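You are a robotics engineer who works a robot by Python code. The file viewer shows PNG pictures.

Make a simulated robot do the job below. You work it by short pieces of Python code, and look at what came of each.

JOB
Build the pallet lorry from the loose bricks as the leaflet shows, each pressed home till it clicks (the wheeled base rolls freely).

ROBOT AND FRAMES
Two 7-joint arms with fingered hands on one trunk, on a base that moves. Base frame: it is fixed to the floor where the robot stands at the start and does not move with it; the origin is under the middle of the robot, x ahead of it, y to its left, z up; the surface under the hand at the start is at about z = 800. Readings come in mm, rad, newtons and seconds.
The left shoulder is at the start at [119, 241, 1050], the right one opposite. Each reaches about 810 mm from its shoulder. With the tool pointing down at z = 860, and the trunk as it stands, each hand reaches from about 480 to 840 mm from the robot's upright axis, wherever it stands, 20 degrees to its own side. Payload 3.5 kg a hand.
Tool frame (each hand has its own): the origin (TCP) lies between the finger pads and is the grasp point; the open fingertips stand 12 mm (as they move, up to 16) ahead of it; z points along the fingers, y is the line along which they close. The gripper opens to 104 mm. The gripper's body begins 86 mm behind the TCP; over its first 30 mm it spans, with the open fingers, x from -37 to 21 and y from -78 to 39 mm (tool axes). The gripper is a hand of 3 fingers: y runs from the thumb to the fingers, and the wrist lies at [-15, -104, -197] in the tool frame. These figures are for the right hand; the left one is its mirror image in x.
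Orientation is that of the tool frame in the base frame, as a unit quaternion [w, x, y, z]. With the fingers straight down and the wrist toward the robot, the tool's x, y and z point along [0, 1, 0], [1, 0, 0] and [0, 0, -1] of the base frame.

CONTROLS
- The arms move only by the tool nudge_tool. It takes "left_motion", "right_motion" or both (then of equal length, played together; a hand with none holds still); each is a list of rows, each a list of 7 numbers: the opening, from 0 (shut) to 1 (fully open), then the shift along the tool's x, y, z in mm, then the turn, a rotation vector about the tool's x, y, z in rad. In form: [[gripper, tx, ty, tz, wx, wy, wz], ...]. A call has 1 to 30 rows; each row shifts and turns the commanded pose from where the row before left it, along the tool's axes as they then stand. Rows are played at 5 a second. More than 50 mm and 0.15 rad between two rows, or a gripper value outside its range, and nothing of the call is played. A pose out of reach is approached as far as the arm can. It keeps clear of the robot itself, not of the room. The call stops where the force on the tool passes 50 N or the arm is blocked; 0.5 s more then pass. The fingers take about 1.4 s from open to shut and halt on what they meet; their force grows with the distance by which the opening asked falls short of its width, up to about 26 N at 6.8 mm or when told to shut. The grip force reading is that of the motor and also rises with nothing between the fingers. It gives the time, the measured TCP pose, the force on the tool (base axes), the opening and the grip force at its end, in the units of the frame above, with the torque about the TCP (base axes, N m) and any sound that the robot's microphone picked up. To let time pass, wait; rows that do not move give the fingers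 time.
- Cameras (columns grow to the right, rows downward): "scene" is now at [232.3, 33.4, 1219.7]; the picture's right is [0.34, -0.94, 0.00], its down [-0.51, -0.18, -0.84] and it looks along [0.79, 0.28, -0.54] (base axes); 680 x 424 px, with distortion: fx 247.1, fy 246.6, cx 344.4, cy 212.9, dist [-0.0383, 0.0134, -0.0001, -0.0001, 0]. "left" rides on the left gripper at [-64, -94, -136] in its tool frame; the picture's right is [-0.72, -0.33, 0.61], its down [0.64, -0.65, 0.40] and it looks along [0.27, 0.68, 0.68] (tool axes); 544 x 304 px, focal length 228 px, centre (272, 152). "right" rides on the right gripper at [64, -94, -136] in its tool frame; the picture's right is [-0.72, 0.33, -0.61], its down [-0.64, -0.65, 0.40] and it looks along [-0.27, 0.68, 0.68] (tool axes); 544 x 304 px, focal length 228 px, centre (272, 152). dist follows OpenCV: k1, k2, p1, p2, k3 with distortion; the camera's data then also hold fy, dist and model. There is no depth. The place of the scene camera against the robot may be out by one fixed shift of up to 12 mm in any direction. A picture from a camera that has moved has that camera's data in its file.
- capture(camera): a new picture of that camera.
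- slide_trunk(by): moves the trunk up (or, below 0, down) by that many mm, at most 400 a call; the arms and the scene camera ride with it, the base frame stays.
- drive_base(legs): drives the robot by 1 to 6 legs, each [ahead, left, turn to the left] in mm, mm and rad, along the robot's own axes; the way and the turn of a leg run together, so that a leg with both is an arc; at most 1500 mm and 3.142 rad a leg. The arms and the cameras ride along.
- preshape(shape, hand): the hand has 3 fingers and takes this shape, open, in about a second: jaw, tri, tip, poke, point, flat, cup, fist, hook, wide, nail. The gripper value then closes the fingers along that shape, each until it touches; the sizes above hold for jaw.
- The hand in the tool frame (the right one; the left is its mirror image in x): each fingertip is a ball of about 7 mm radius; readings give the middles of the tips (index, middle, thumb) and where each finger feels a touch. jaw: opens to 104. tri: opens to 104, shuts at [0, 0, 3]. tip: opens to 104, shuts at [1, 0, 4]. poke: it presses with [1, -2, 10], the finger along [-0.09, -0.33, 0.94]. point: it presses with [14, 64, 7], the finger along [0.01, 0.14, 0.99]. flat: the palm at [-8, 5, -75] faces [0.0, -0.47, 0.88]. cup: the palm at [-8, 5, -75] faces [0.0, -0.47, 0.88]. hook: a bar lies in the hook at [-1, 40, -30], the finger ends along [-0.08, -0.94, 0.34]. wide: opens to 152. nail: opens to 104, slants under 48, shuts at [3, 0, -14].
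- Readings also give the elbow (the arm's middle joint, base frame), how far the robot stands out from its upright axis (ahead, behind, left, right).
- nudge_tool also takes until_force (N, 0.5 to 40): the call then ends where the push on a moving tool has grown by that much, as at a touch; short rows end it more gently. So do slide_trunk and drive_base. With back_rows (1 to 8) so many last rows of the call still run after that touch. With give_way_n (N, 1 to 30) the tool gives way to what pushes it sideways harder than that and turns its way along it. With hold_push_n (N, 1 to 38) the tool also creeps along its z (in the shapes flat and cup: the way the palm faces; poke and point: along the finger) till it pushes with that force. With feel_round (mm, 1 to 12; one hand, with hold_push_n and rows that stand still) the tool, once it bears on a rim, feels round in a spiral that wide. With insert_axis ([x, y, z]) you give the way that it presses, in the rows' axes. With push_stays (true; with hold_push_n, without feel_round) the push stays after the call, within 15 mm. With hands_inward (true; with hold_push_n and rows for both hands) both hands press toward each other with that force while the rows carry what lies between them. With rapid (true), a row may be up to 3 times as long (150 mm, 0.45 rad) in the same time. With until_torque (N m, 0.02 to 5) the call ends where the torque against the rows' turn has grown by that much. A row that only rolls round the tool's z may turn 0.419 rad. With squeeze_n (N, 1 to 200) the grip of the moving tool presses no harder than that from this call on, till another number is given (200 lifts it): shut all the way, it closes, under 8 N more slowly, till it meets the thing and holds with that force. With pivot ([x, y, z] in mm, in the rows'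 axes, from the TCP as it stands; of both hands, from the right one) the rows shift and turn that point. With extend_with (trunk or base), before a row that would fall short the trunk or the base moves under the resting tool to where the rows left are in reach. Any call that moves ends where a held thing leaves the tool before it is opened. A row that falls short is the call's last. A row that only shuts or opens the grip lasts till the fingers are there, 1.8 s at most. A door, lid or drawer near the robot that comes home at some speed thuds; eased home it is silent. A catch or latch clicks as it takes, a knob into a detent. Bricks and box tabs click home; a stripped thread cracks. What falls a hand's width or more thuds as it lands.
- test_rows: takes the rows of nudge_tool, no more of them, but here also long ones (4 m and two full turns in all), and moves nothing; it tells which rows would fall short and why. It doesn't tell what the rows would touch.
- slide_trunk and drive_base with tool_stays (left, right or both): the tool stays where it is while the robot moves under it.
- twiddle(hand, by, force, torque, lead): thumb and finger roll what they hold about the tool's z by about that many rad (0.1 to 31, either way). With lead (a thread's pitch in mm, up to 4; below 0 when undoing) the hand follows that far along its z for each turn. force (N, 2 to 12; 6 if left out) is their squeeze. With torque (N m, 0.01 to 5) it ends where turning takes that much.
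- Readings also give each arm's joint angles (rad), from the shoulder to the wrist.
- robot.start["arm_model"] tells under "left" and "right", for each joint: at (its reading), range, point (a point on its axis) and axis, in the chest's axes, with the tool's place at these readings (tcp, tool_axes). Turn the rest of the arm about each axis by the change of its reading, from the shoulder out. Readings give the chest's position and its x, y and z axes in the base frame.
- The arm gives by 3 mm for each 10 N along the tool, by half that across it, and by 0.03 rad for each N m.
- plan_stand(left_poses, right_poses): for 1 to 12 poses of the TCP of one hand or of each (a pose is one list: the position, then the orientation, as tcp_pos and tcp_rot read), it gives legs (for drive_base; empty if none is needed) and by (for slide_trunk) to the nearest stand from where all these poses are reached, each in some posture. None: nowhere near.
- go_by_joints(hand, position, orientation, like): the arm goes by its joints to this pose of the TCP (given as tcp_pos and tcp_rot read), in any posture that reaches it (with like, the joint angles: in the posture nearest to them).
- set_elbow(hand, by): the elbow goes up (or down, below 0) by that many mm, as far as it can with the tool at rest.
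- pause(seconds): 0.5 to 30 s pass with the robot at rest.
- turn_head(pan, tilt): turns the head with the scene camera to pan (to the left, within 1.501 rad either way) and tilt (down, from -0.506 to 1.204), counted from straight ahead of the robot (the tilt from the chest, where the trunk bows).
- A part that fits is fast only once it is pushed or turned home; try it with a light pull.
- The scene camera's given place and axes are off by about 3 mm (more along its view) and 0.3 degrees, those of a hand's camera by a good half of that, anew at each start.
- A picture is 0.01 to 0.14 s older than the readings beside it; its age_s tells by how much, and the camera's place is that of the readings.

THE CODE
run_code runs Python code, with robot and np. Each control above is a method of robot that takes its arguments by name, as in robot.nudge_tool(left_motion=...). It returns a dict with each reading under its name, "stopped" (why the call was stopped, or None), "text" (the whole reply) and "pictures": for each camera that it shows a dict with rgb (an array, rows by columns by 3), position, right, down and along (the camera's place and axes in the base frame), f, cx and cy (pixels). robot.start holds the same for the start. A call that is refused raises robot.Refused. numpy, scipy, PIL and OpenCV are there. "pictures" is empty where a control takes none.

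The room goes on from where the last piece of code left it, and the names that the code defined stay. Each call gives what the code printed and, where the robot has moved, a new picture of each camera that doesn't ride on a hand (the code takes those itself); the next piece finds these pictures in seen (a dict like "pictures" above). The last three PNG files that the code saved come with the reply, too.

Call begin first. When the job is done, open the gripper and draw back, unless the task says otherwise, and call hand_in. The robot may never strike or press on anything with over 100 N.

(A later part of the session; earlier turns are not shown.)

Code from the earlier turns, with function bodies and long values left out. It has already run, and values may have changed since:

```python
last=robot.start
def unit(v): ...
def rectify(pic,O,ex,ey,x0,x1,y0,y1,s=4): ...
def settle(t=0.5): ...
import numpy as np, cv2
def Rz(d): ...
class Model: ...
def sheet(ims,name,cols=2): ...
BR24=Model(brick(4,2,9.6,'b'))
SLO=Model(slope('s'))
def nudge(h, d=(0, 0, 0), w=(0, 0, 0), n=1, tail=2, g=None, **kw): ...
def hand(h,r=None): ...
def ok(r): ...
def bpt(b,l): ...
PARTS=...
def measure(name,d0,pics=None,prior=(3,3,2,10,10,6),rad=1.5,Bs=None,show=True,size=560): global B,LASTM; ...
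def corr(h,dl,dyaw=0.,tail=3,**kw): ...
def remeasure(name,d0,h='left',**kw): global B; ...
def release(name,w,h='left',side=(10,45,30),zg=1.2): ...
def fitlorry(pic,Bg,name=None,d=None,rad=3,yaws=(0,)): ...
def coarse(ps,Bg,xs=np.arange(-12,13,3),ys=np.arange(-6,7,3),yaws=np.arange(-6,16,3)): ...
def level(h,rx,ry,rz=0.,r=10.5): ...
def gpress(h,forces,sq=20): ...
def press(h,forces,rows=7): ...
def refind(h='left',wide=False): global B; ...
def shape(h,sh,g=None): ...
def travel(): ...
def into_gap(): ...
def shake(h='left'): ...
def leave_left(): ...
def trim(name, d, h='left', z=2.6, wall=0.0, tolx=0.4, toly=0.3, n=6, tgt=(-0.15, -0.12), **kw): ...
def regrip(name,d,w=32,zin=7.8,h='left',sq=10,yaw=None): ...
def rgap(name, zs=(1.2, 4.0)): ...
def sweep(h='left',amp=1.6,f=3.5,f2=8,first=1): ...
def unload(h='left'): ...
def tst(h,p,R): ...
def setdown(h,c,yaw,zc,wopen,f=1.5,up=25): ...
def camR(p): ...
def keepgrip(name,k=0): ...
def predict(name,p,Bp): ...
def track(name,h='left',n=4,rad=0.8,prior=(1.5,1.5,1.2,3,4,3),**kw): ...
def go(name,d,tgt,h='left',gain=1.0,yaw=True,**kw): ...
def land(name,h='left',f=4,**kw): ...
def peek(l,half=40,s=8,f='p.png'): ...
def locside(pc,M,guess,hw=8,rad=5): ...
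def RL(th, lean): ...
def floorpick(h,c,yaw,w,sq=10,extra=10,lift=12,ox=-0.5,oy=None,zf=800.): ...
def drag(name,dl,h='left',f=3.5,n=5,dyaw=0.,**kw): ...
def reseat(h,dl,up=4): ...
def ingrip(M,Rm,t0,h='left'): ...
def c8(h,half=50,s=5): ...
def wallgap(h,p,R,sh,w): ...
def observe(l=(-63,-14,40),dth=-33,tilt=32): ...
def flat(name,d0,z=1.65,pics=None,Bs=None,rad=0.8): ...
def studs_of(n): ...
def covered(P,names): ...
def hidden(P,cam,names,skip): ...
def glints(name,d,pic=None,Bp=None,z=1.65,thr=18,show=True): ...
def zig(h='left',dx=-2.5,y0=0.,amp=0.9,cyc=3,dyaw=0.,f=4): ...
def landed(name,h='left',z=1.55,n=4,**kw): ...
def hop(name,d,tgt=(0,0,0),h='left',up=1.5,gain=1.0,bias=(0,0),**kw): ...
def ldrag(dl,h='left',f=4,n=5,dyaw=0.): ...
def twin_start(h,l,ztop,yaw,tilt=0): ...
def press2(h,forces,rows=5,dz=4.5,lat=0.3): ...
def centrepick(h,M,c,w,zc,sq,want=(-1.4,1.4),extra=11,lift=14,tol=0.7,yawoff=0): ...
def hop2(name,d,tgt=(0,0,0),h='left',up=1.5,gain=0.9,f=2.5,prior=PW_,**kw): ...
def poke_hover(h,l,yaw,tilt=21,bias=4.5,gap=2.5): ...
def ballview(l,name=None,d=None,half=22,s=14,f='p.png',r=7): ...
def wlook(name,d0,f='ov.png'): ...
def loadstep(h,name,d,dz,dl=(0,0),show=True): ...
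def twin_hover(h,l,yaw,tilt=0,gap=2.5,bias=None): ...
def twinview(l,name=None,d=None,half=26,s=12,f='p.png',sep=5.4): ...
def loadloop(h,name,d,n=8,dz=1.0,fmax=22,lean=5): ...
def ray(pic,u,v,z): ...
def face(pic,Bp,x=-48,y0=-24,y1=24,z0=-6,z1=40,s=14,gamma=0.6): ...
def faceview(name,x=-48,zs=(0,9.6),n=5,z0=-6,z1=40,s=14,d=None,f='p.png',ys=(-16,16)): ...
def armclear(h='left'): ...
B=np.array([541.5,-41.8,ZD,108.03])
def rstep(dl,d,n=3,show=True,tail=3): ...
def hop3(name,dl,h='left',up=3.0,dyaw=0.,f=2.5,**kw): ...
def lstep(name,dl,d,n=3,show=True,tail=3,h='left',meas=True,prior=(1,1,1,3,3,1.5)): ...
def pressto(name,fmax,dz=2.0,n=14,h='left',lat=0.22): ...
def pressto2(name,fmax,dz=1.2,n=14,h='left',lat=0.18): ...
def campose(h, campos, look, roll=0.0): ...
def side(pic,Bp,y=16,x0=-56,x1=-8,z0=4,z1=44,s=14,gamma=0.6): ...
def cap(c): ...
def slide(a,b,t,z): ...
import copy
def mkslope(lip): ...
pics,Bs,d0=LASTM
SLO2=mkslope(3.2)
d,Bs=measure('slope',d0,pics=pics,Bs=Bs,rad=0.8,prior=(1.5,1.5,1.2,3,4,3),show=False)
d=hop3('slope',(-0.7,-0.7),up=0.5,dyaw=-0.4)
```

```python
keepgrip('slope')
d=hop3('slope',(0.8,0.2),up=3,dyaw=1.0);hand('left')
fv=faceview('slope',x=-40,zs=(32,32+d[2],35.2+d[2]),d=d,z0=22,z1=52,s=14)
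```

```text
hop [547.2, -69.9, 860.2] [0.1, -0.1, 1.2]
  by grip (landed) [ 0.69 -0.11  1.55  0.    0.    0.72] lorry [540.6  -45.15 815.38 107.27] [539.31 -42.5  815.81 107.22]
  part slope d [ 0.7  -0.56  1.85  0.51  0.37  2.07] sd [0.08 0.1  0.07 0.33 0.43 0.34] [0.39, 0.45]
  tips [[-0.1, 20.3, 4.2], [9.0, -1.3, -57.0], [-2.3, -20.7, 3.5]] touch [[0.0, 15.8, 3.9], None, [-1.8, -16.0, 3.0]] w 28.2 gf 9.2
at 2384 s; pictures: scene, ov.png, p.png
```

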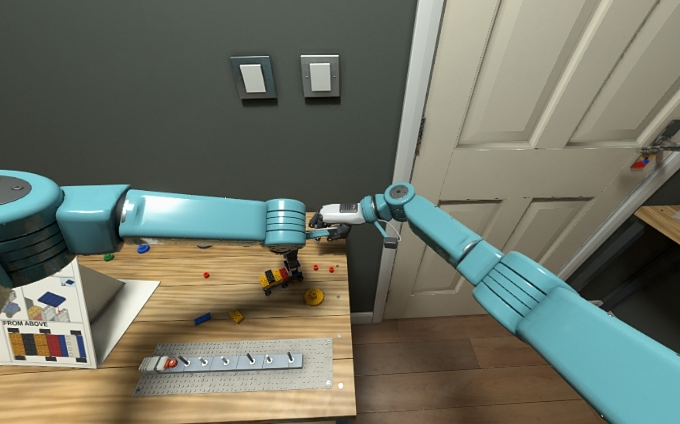

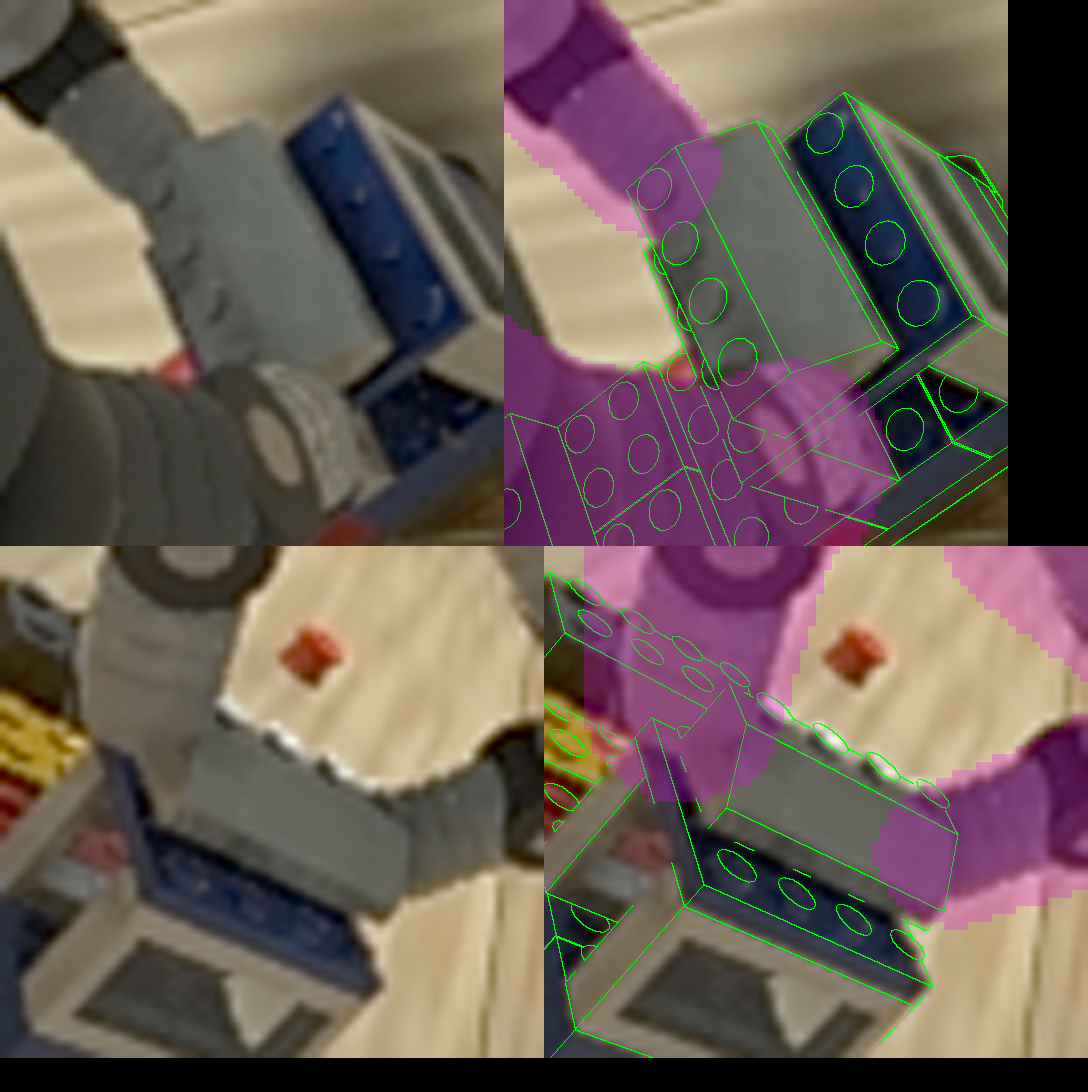

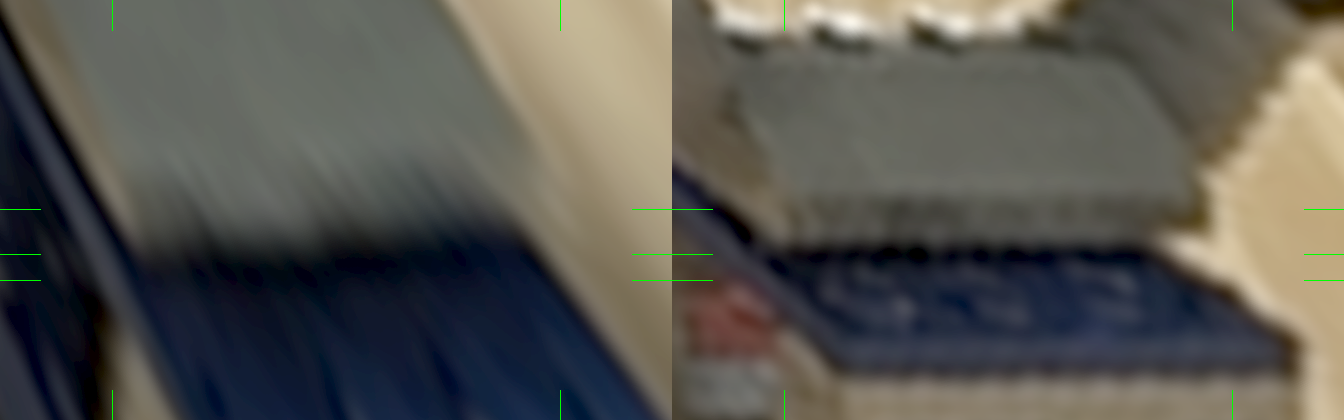

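```python
def lipedge(fv):
    out=[]
    for pc,Bp in fv:
        a=face(pc,Bp,-40,z0=26,z1=42,s=10,gamma=1).astype(float)[:,:,1];zs=[]
        for y in(10,-10) if pc['h']=='left' else (11,-7):
            X=int((24-y)*10);c=a[:,X-35:X+35].mean(1);c=np.convolve(c,np.ones(5)/5,'same');lo=c[40:150].argmin()+40;hi=c[max(3,lo-60):lo].max() if pc['h']=='left' else c[lo-22:lo].max();t=(hi+c[lo])/2
            i=lo
            while c[i]<t and i>0: i-=1
            zs.append(42-i/10-32)
        out.append(zs)
    print('  lip edge heights left/right cam',np.round(out,2));return out
lipedge(fv)
keepgrip('slope')
d=hop3('slope',(-0.5,0.4),up=3,dyaw=-1.0);hand('left')
fv=faceview('slope',x=-40,zs=(32,32+d[2],35.2+d[2]),d=d,z0=22,z1=52,s=14);lipedge(fv)
```

```text
lip edge heights left/right cam [[3.7 4.8]
 [2.8 2.7]]
hop [546.6, -69.5, 861.0] [-1.1, -0.4, 1.5]
  by grip (landed) [-0.13 -0.11  1.55  0.    0.    1.25] lorry [540.4  -43.88 815.59 107.38] [539.3  -41.63 815.51 107.3 ]
  part slope d [-0.66  0.7   2.13  0.76  0.09  0.33] sd [0.09 0.1  0.07 0.33 0.46 0.32] [0.441, 0.446]
  tips [[-0.1, 20.3, 4.2], [9.0, -1.3, -57.0], [-0.2, -20.6, 3.3]] touch [[-0.7, 16.3, 3.8], None, [0.1, -15.0, 2.9]] w 27.9 gf 9.3
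  lip edge heights left/right cam [[3.1 2.5]
 [2.4 2.2]]
at 2389 s; pictures: scene, ov.png, p.png
```

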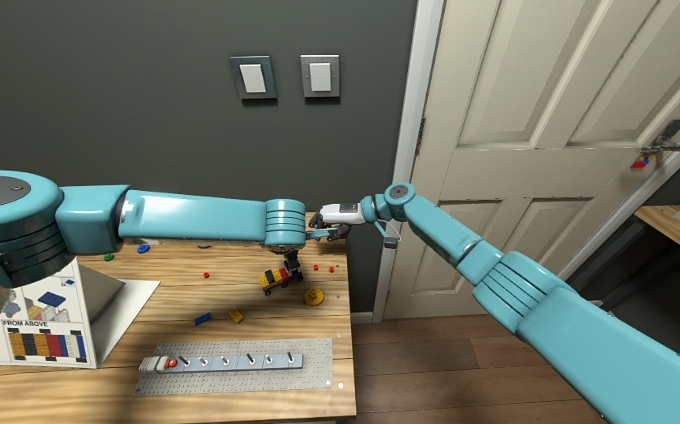

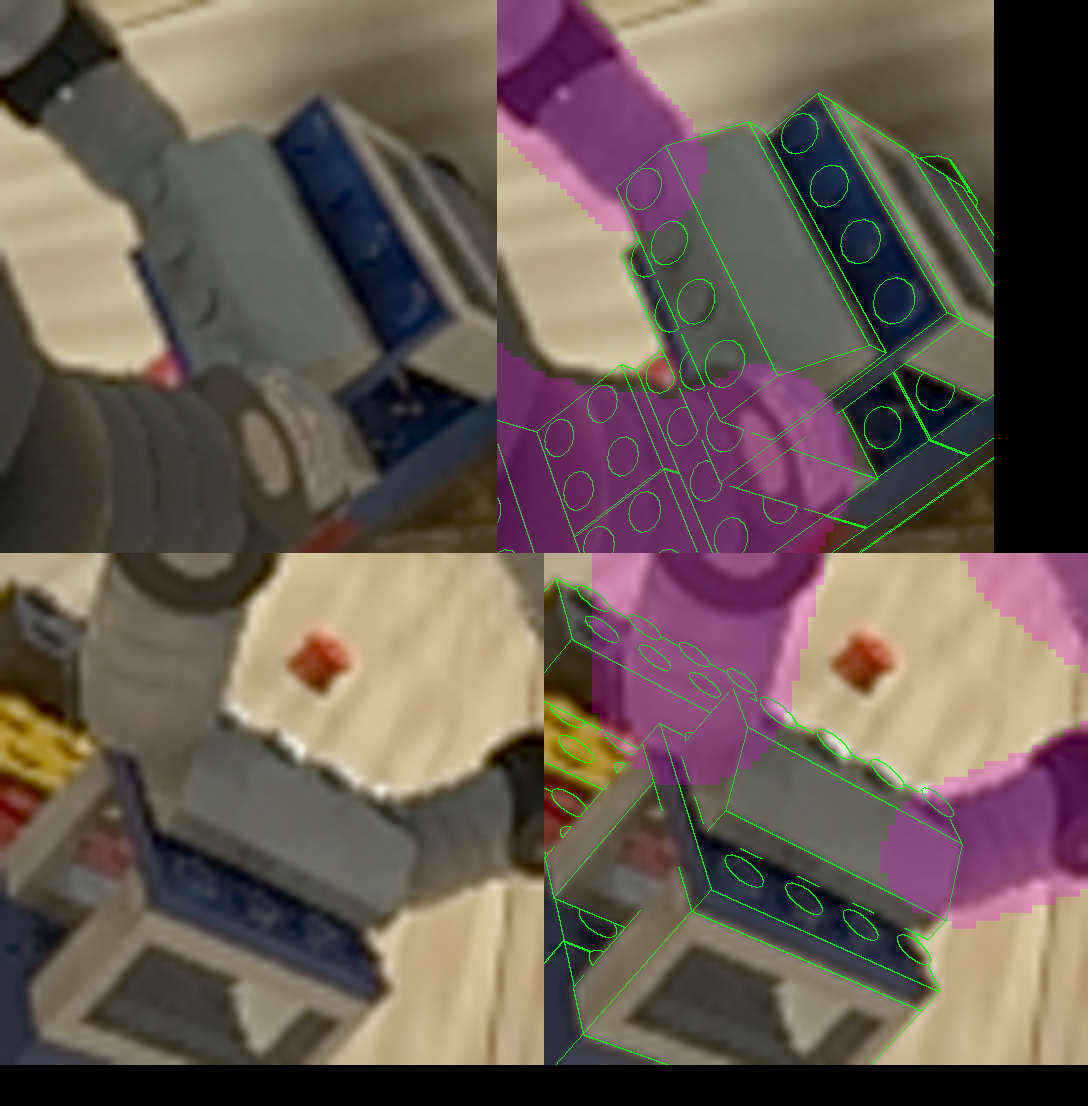

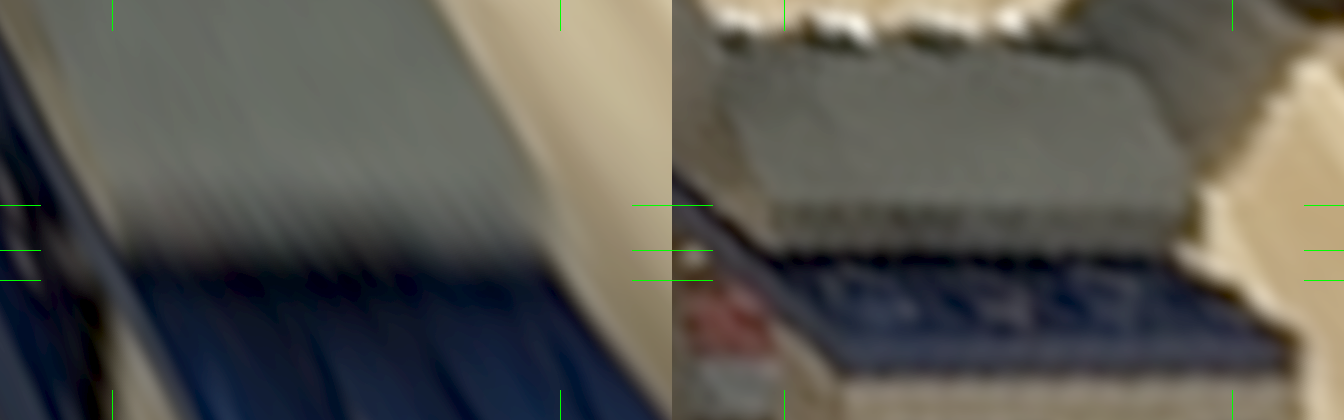

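```python
keepgrip('slope')
ldrag((0,-2.0),f=3,n=6);hand('left')
d=landed('slope')
fv=faceview('slope',x=-40,zs=(32,32+d[2],35.2+d[2]),d=d,z0=22,z1=52,s=14);lipedge(fv)
```

```text
drag [548.3, -69.3, 861.5] [-0.09  0.96  3.13] None
  tips [[-0.1, 20.3, 4.2], [9.0, -1.3, -57.0], [-0.2, -20.6, 3.3]] touch [[0.2, 16.4, 4.7], None, [0.2, -16.0, 3.1]] w 28.3 gf 9.5
  by grip (landed) [-0.61  0.04  1.55  0.    0.    0.29] lorry [540.94 -44.59 816.63 107.3 ] [539.44 -41.65 816.13 107.25]
  part slope d [-0.79  0.37  1.88  0.59 -0.25  0.43] sd [0.08 0.1  0.06 0.32 0.45 0.31] [0.45, 0.463]
  lip edge heights left/right cam [[3.2 2.7]
 [2.1 2. ]]
at 2391 s; pictures: scene, ov.png, p.png
```

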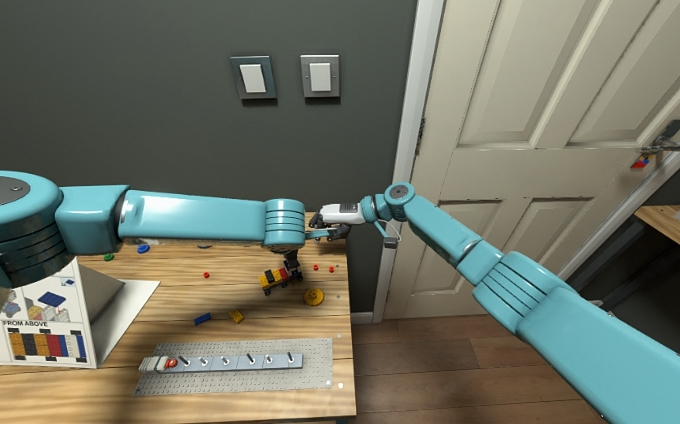

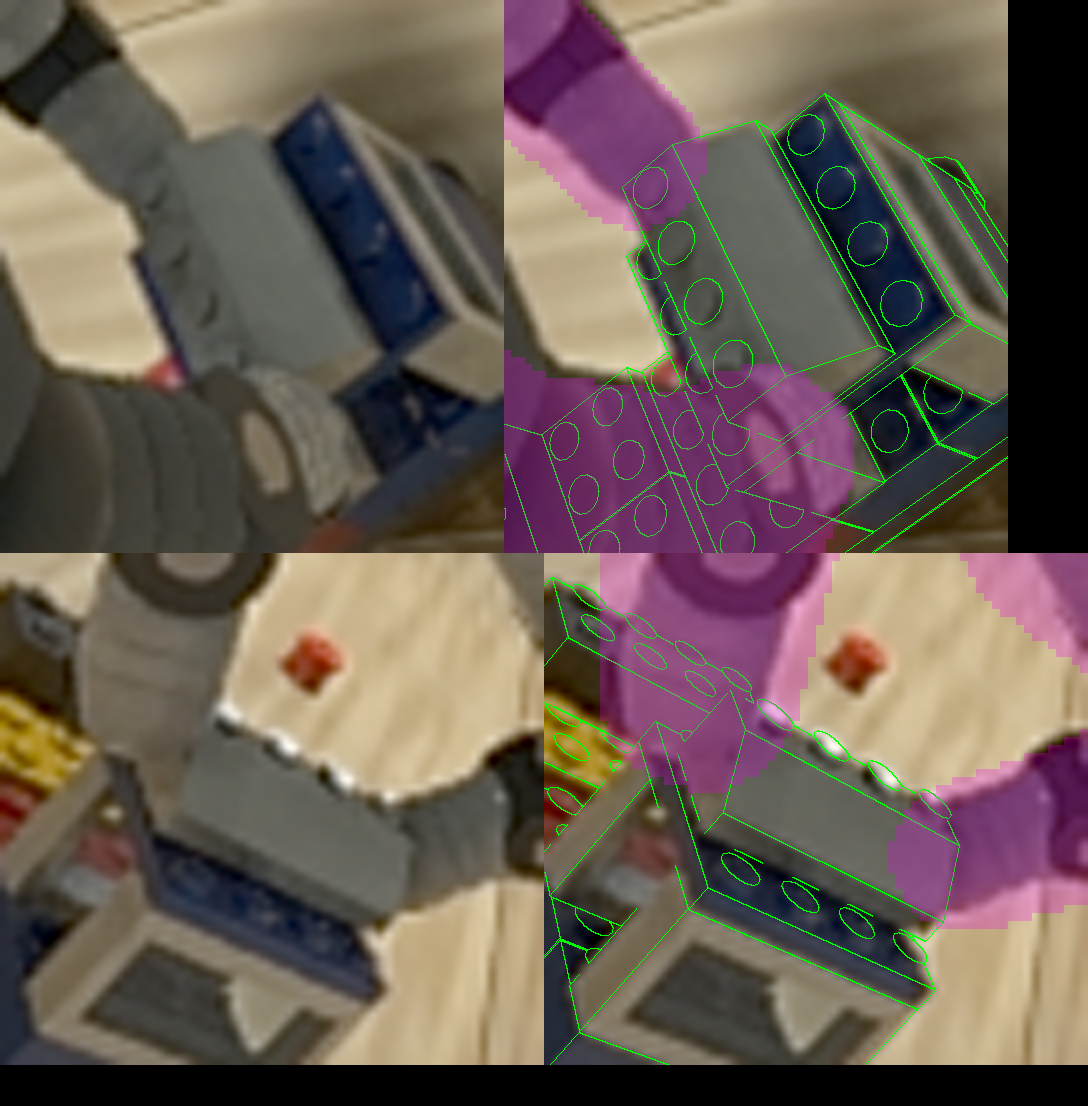

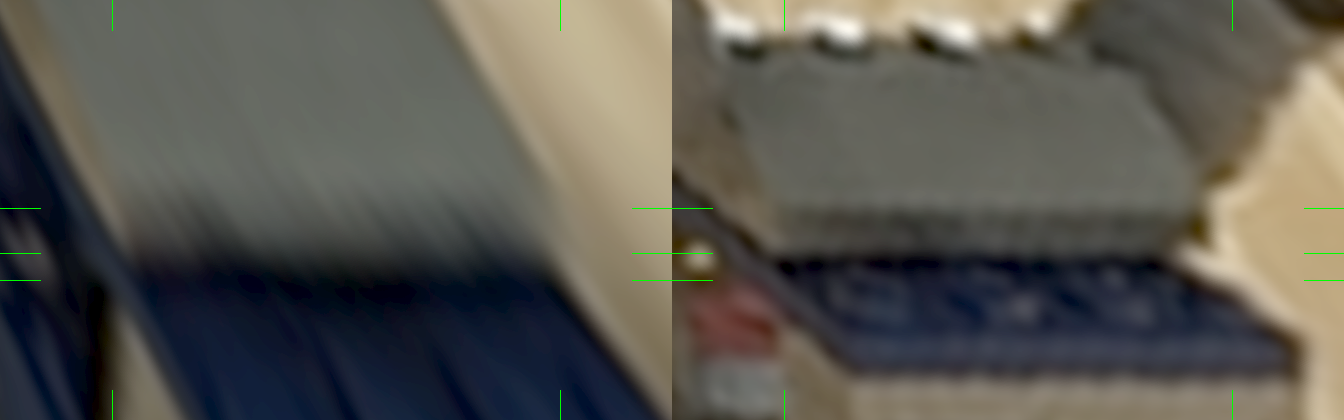

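```python
ldrag((0,-1.5),f=2.2,n=5);hand('left')
d=landed('slope')
fv=faceview('slope',x=-40,zs=(32,32+d[2],35.2+d[2]),d=d,z0=22,z1=52,s=14);lipedge(fv)
```

```text
drag [549.8, -68.7, 861.7] [-0.29  1.16  2.2 ] None
  tips [[-0.1, 20.3, 4.2], [9.0, -1.3, -57.0], [-0.2, -20.6, 3.3]] touch [[0.3, 15.7, 4.2], None, [-0.7, -15.8, 3.0]] w 28.3 gf 8.8
  by grip (landed) [-0.62 -0.89  1.55  0.    0.    0.65] lorry [541.47 -44.19 817.24 107.04] [540.08 -42.2  817.01 106.75]
  part slope d [-0.89 -0.58  1.52  0.88  0.23  0.11] sd [0.09 0.11 0.08 0.39 0.5  0.32] [0.481, 0.542]
  lip edge heights left/right cam [[3.1 2.1]
 [1.9 1.5]]
at 2392 s; pictures: scene, ov.png, p.png
```

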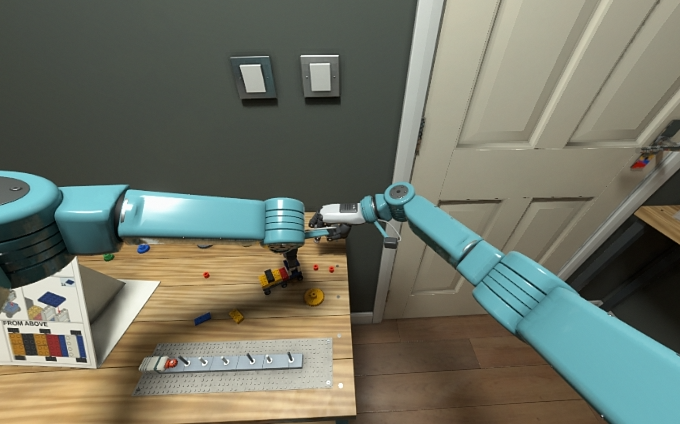

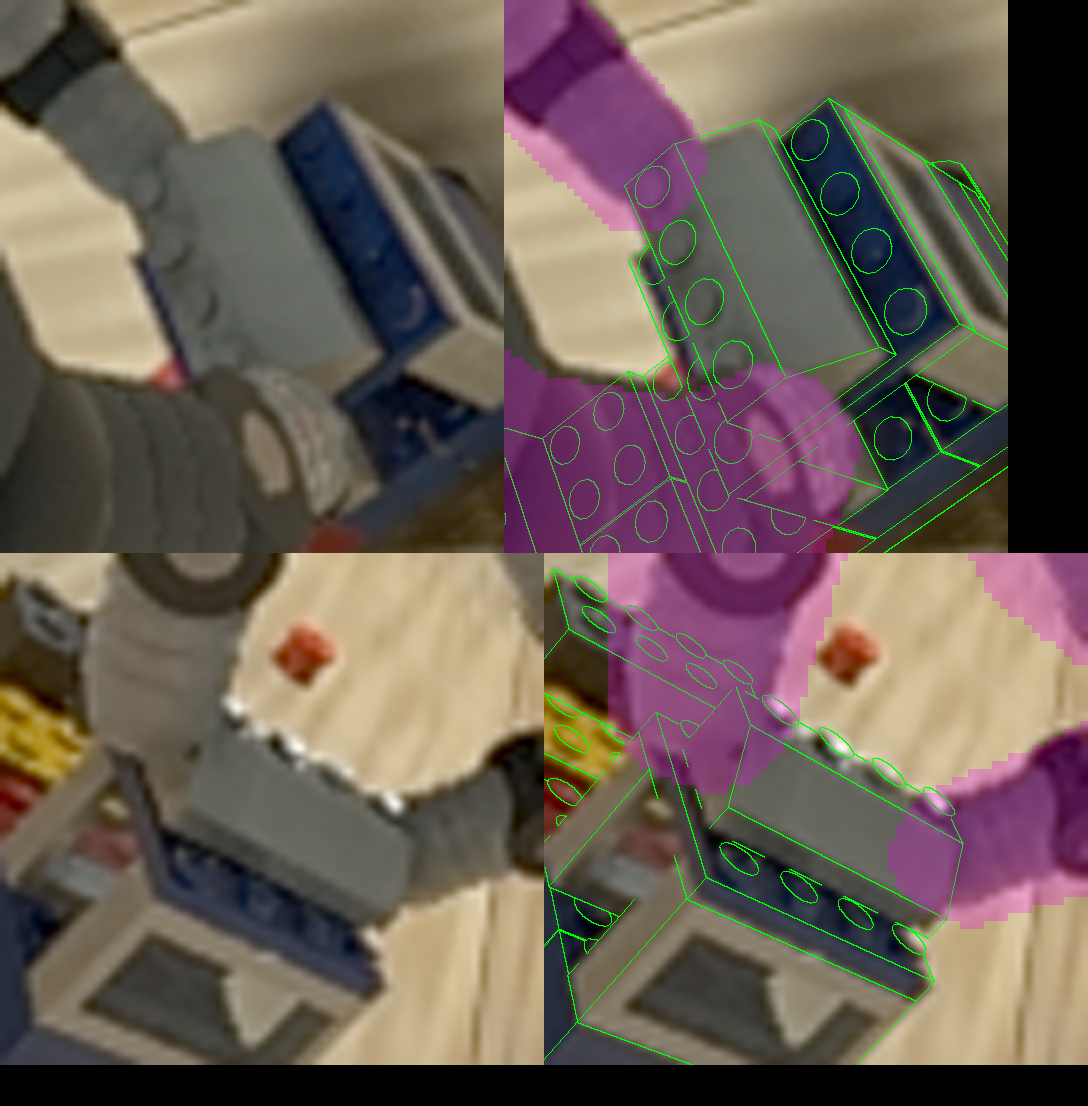

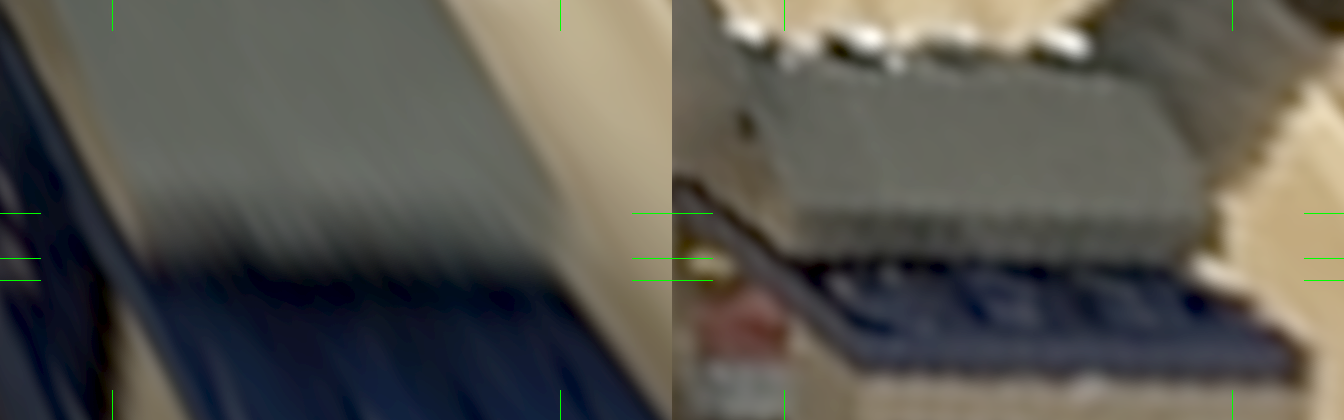

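```python
ldrag((0,1.6),f=2.8,n=5);hand('left')
d=landed('slope')
fv=faceview('slope',x=-40,zs=(32,32+d[2],35.2+d[2]),d=d,z0=22,z1=52,s=14);lipedge(fv)
```

```text
drag [549.2, -69.9, 861.3] [0.19 1.08 2.42] None
  tips [[-0.1, 20.3, 4.2], [9.0, -1.3, -57.0], [-0.2, -20.6, 3.3]] touch [[0.1, 16.2, 3.9], None, [0.2, -15.9, 2.9]] w 28.3 gf 8.8
  by grip (landed) [-0.62 -0.35  1.55  0.    0.    0.58] lorry [542.13 -43.6  816.86 107.18] [539.78 -41.95 816.39 106.89]
  part slope d [-0.95 -0.14  1.71  0.43  0.26 -0.05] sd [0.08 0.11 0.07 0.37 0.47 0.33] [0.457, 0.512]
  lip edge heights left/right cam [[ 2.8  2.3]
 [ 1.9 -0.5]]
at 2394 s; pictures: scene, ov.png, p.png
```

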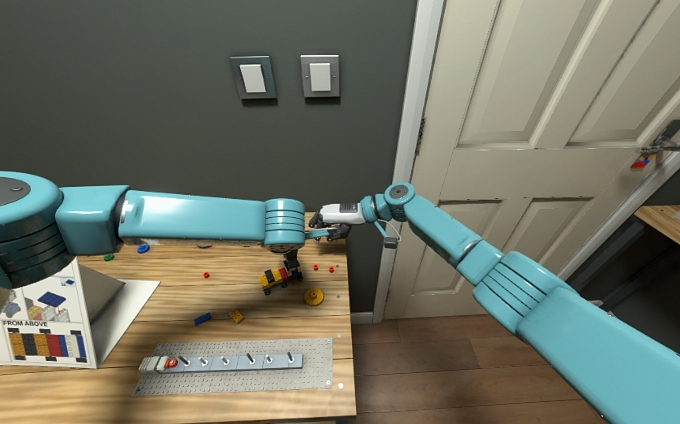

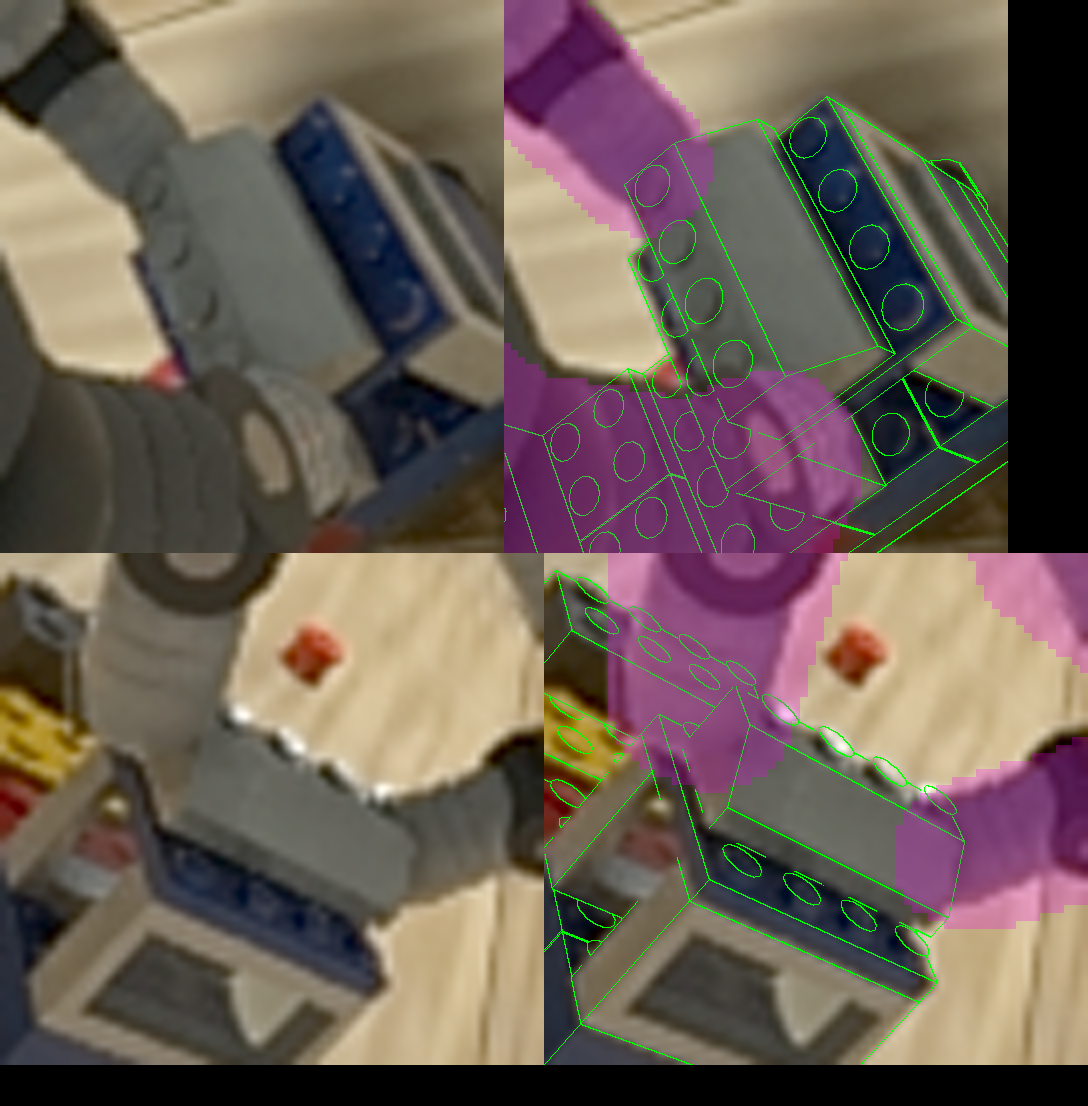

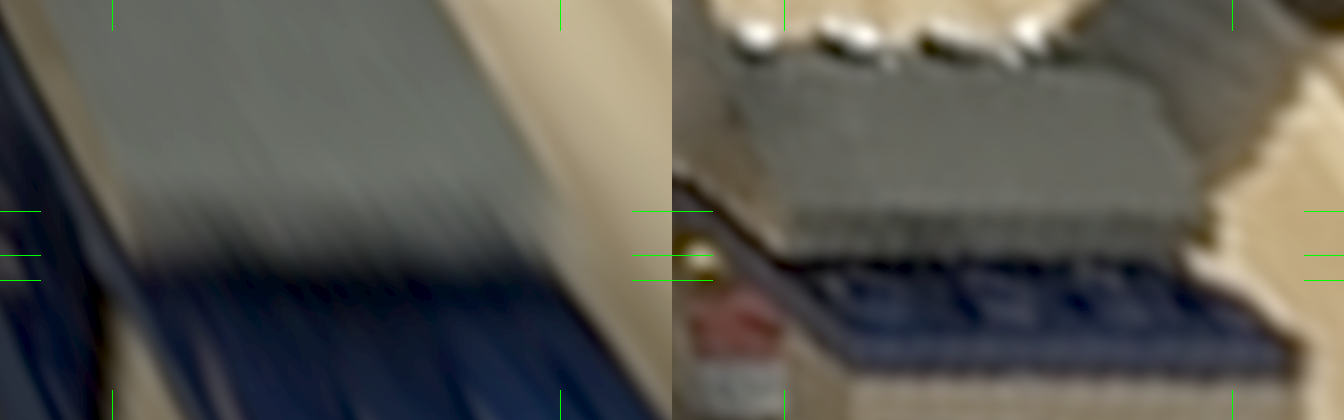

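```python
ldrag((0,1.5),f=2.8,n=5);hand('left')
d=landed('slope')
fv=faceview('slope',x=-40,zs=(32,32+d[2],35.2+d[2]),d=d,z0=22,z1=52,s=14);lipedge(fv)
```

```text
drag [547.4, -69.2, 860.9] [-0.05 -0.58  2.66] None
  tips [[-0.1, 20.3, 4.2], [9.0, -1.3, -57.0], [-1.1, -20.4, 2.7]] touch [[-0.5, 15.5, 3.9], None, [-1.2, -16.3, 2.2]] w 28.4 gf 9.5
  by grip (landed) [-0.29  0.39  1.55  0.    0.    0.73] lorry [541.41 -43.79 816.22 106.91] [539.61 -42.09 815.67 106.97]
  part slope d [-0.53  0.36  1.8   0.8   0.03  1.15] sd [0.09 0.1  0.06 0.34 0.45 0.31] [0.377, 0.438]
  lip edge heights left/right cam [[2.9 3.6]
 [2.  2.1]]
at 2396 s; pictures: scene, ov.png, p.png
```

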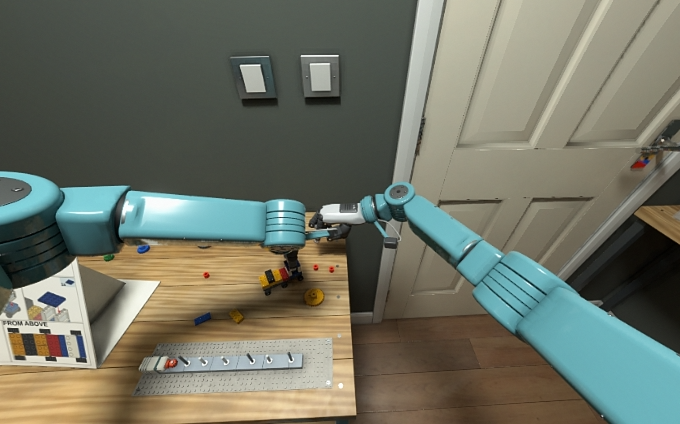

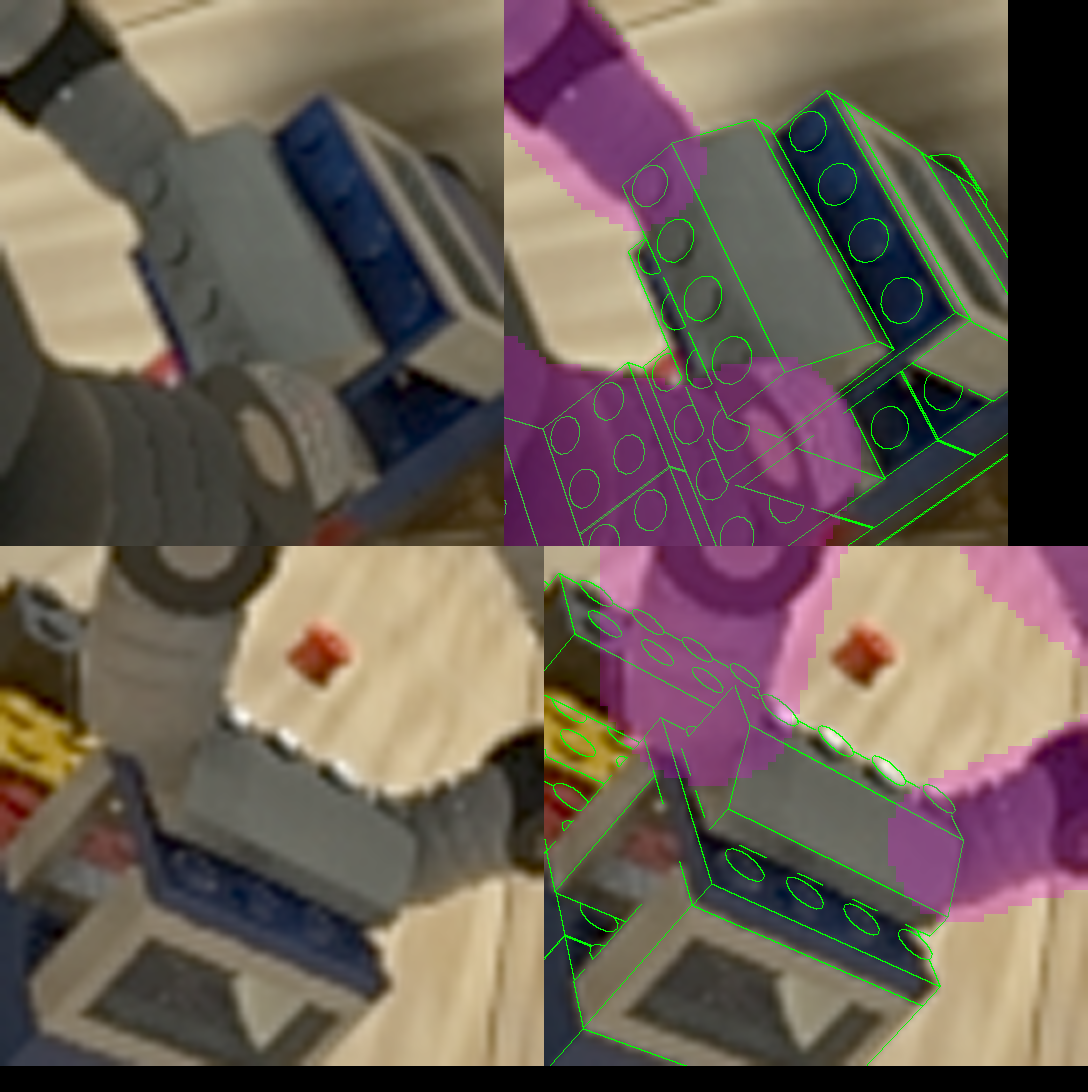

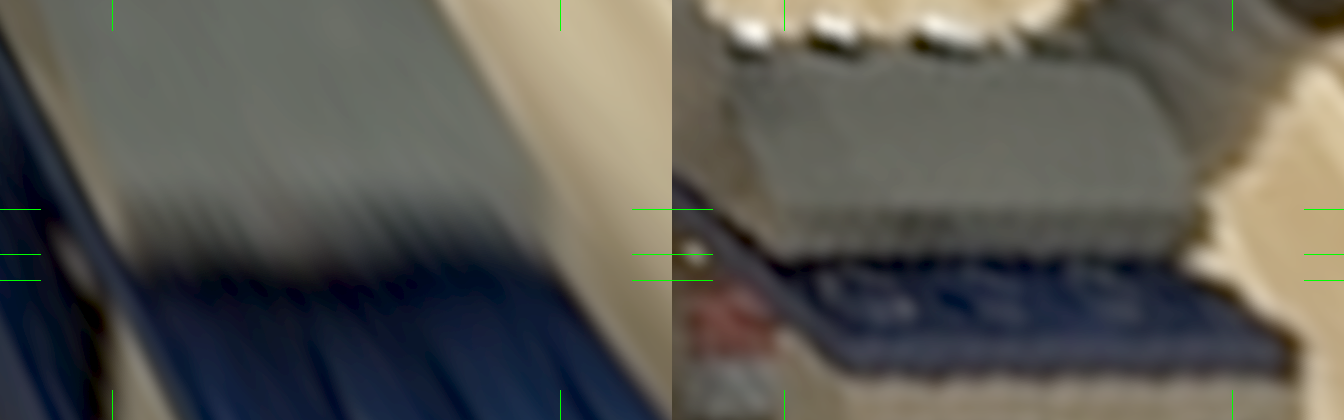

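```python
unload()
d=release('slope',43)
def topv(pic,Bp,z,x0=-54,x1=-10,y0=-22,y1=22,s=14,gamma=0.7):
    RB=Rz(Bp[3]);q=dict(pic);q['rgb']=np.clip(pic['rgb'],0,255)
    a=rectify(q,bpt(Bp,(0,0,z)),RB@np.array([-1.,0,0]),RB@np.array([0,1.,0]),-x1,-x0,y0,y1,s)
    a=(255*(np.clip(a,0,255)/255.)**gamma).astype(np.uint8).copy()
    for x in(-16,-24,-40,-48):
        for Y in(0,a.shape[0]-30): cv2.line(a,(int((x1-x)*s),Y),(int((x1-x)*s),Y+30),(0,255,0),1)
    for y in(-16,16):
        for X in(0,a.shape[1]-30): cv2.line(a,(X,int((y-y0)*s)),(X+30,int((y-y0)*s)),(0,255,0),1)
    return a
pics,Bs,_=LASTM
sheet([topv(pics[0],Bs[0],32.8),side(pics[1],Bs[1],z0=20,z1=50)],'p.png',2)
```

```text
tips [[-0.8, 27.6, 3.9], [8.6, -4.0, -46.8], [-0.2, -28.7, 3.3]] touch None w 42.6 gf 0.0
  lorry by left [540.56 -43.14 816.29 107.27] [0.03 0.04 0.12 0.03] [0.47]
  lorry by right [539.45 -41.52 815.43 107.29] [0.04 0.17 0.1  0.06] [0.374]
  part slope d [ 0.24 -0.08  1.46  0.18  0.37  0.21] sd [0.02 0.03 0.04 0.15 0.22 0.1 ] [0.396, 0.316]
at 2402 s; pictures: scene, ov.png, p.png
```

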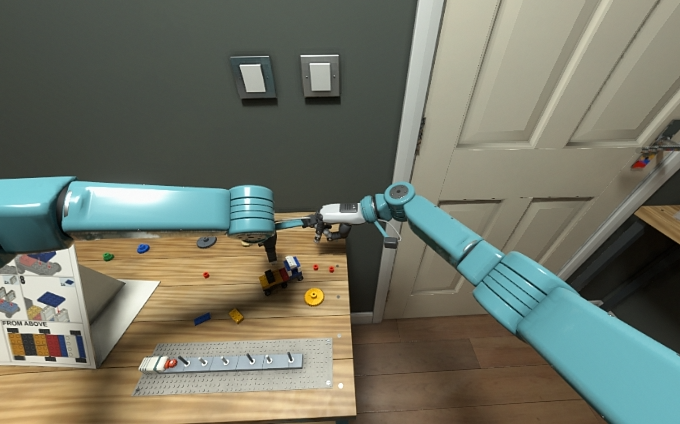

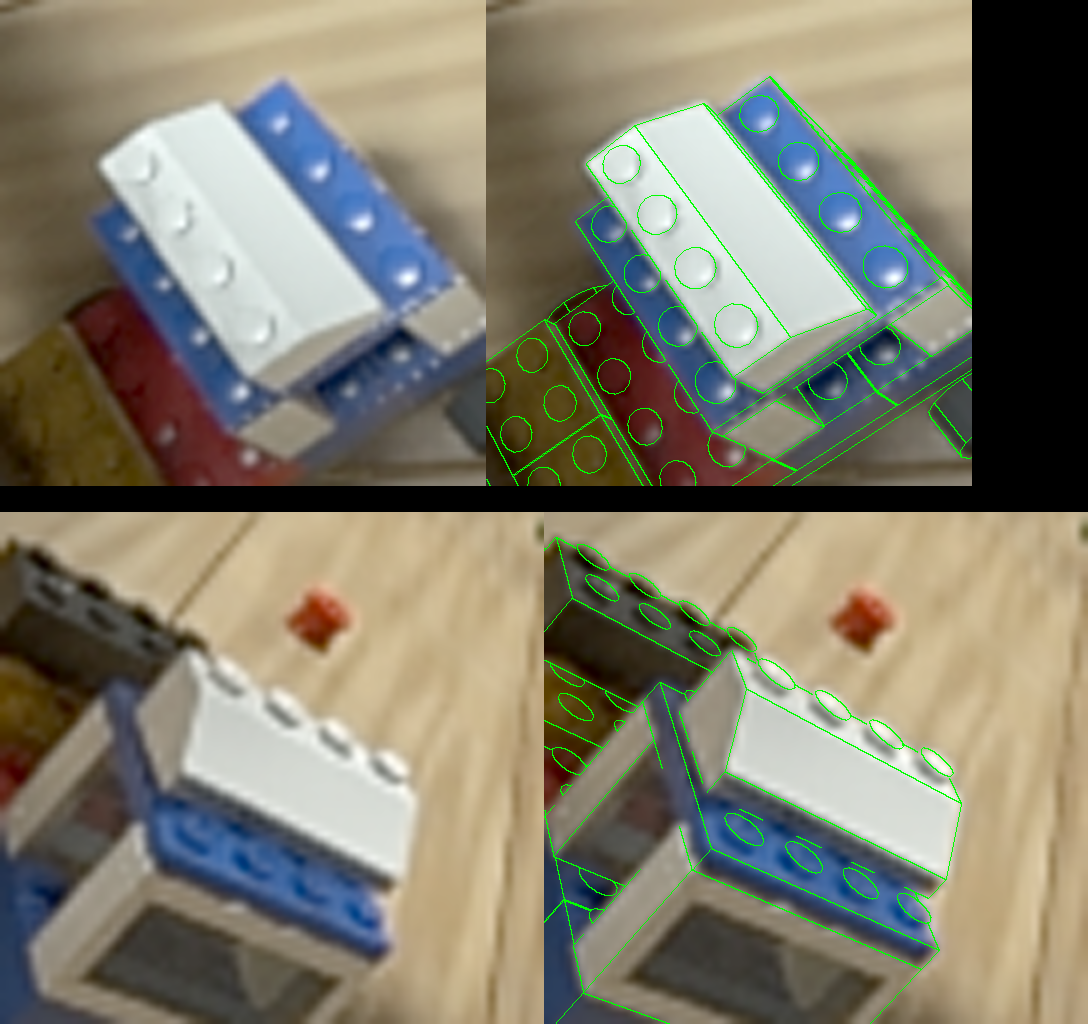

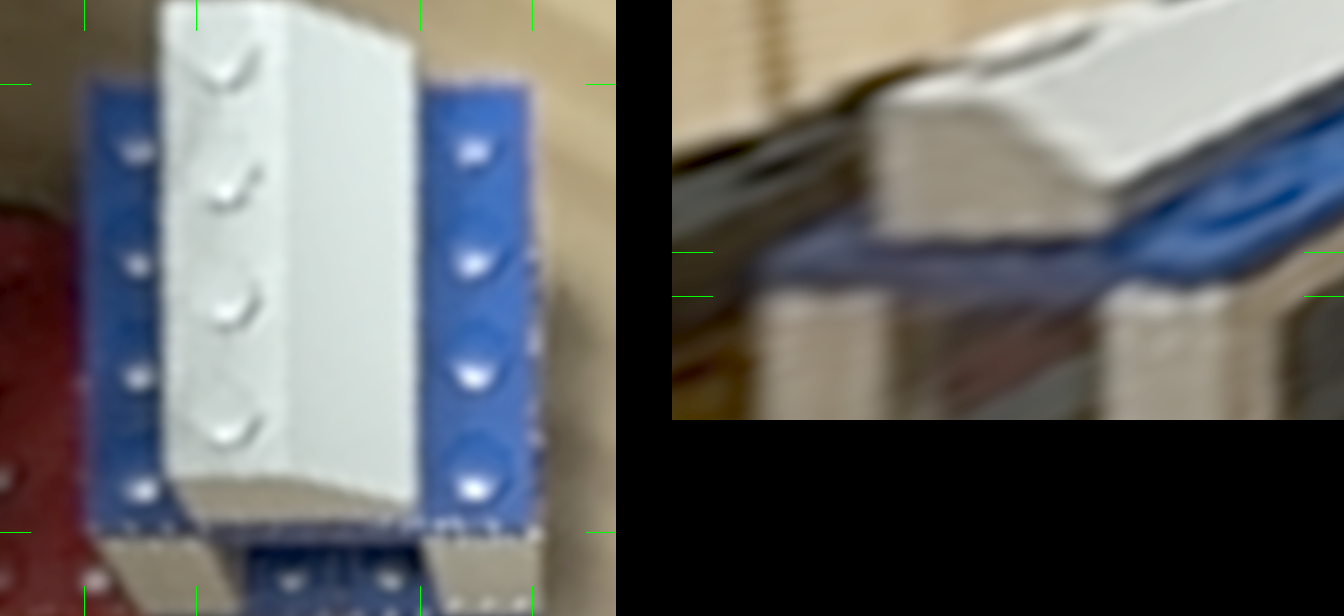

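```python
dS=d.copy()
ok(nudge('left',(0,0,10),n=1))
shape('left','tip');r=nudge('left',g=0,tail=6,squeeze_n=6);hand('left')
twin_hover('left',(-30.0,-2.0,32+1.4+9.6+1.7),B[3]-80,tilt=-2,gap=2.0)
twinview((-30,-2,44.7+2+7),'slope',dS)
```

```text
tips [[-2.5, 3.1, 4.6], [7.8, -2.9, -57.2], [0.3, -8.3, 2.8]] touch None w 0.1 gf 6.3
chk left [(62.5, 'otherhand'), (67.6, 'ygear'), (73.5, 'bush1'), (101.5, 'bush2')]
[550.8, -66.5, 876.4] [551.14 -68.51 874.97]
  tips [[-2.5, 3.1, 4.6], [8.4, -2.1, -58.6], [0.3, -8.3, 2.8]] touch None w 0.1 gf 5.8
left [541.14 -44.3  815.75 107.2 ]
  picture right = [-0.72 -0.69  0.  ]
right [539.39 -41.79 815.56 107.18]
  picture right = [-0.55 -0.84  0.  ]
at 2414 s; pictures: scene, p.png
```

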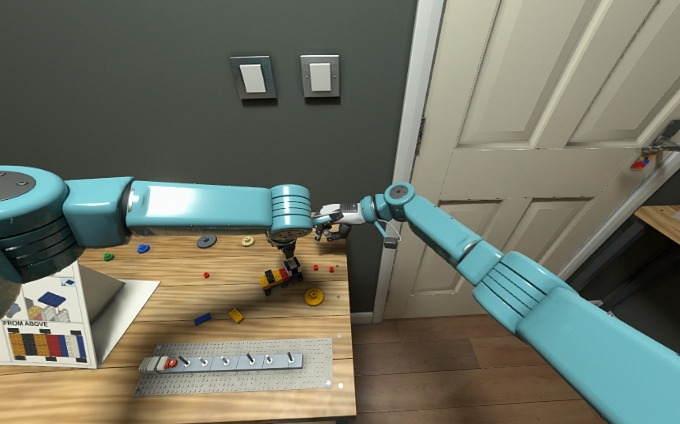

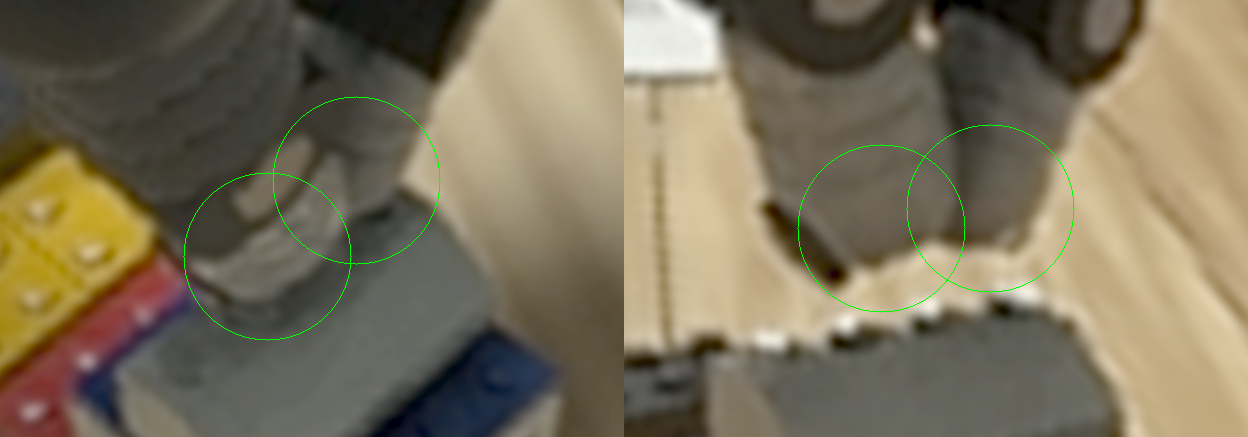

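```python
ok(corr('left',(-1.8,0.6,-1.0),n=1,tail=3));print(last['left_tcp_pos'])
r=nudge('left',(0,0,-7),n=12,tail=0,until_force=1.8);print(r['left_tcp_pos'],r['stopped'] is not None);r=settle();print(r['left_mean force']);hand('left')
ck=pressto2('slope',6,dz=1.3);print(ck)
d=remeasure('slope',dS,prior=(1,1,1,3,3,1.5),rad=1.0)
twinview((-30,-2,44.2+7),'slope',d)
```

```text
[551.1, -68.9, 875.9]
[551.6, -69.8, 871.1] True
[0.0, 0.23, 0.56]
  tips [[-2.5, 3.1, 4.6], [8.4, -2.1, -58.6], [0.3, -8.3, 2.8]] touch None w 0.1 gf 6.0
L [551.7, -69.8, 870.8] [-0.2  0.1  2. ] [-2.5, 3.1, 4.6] [0.3, -8.3, 2.8] None gf 6.0 None
L [551.9, -70.1, 870.7] [-0.1 -0.   4.5] [-2.5, 3.1, 4.6] [0.3, -8.3, 2.8] None gf 5.6 None
L [552.5, -70.4, 871.7] [ 0.  -0.3  6.7] [-1.6, 1.9, 3.4] [0.3, -8.3, 2.8] None gf 5.9 None
stop
False
  lorry by left [541.56 -44.05 816.54 107.14] [0.03 0.05 0.09 0.03] [0.376]
  lorry by right [539.75 -42.05 815.31 107.28] [0.04 0.15 0.08 0.05] [0.452]
  part slope d [ 0.4   0.01  1.34  0.42 -0.72  1.75] sd [0.09 0.06 0.08 0.28 0.73 0.26] [0.309, 0.398]
left [541.59 -43.97 816.36 107.15]
  picture right = [-0.71 -0.7   0.  ]
right [539.74 -42.13 815.34 107.27]
  picture right = [-0.55 -0.83  0.  ]
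at 2421 s; pictures: scene, ov.png, p.png
```

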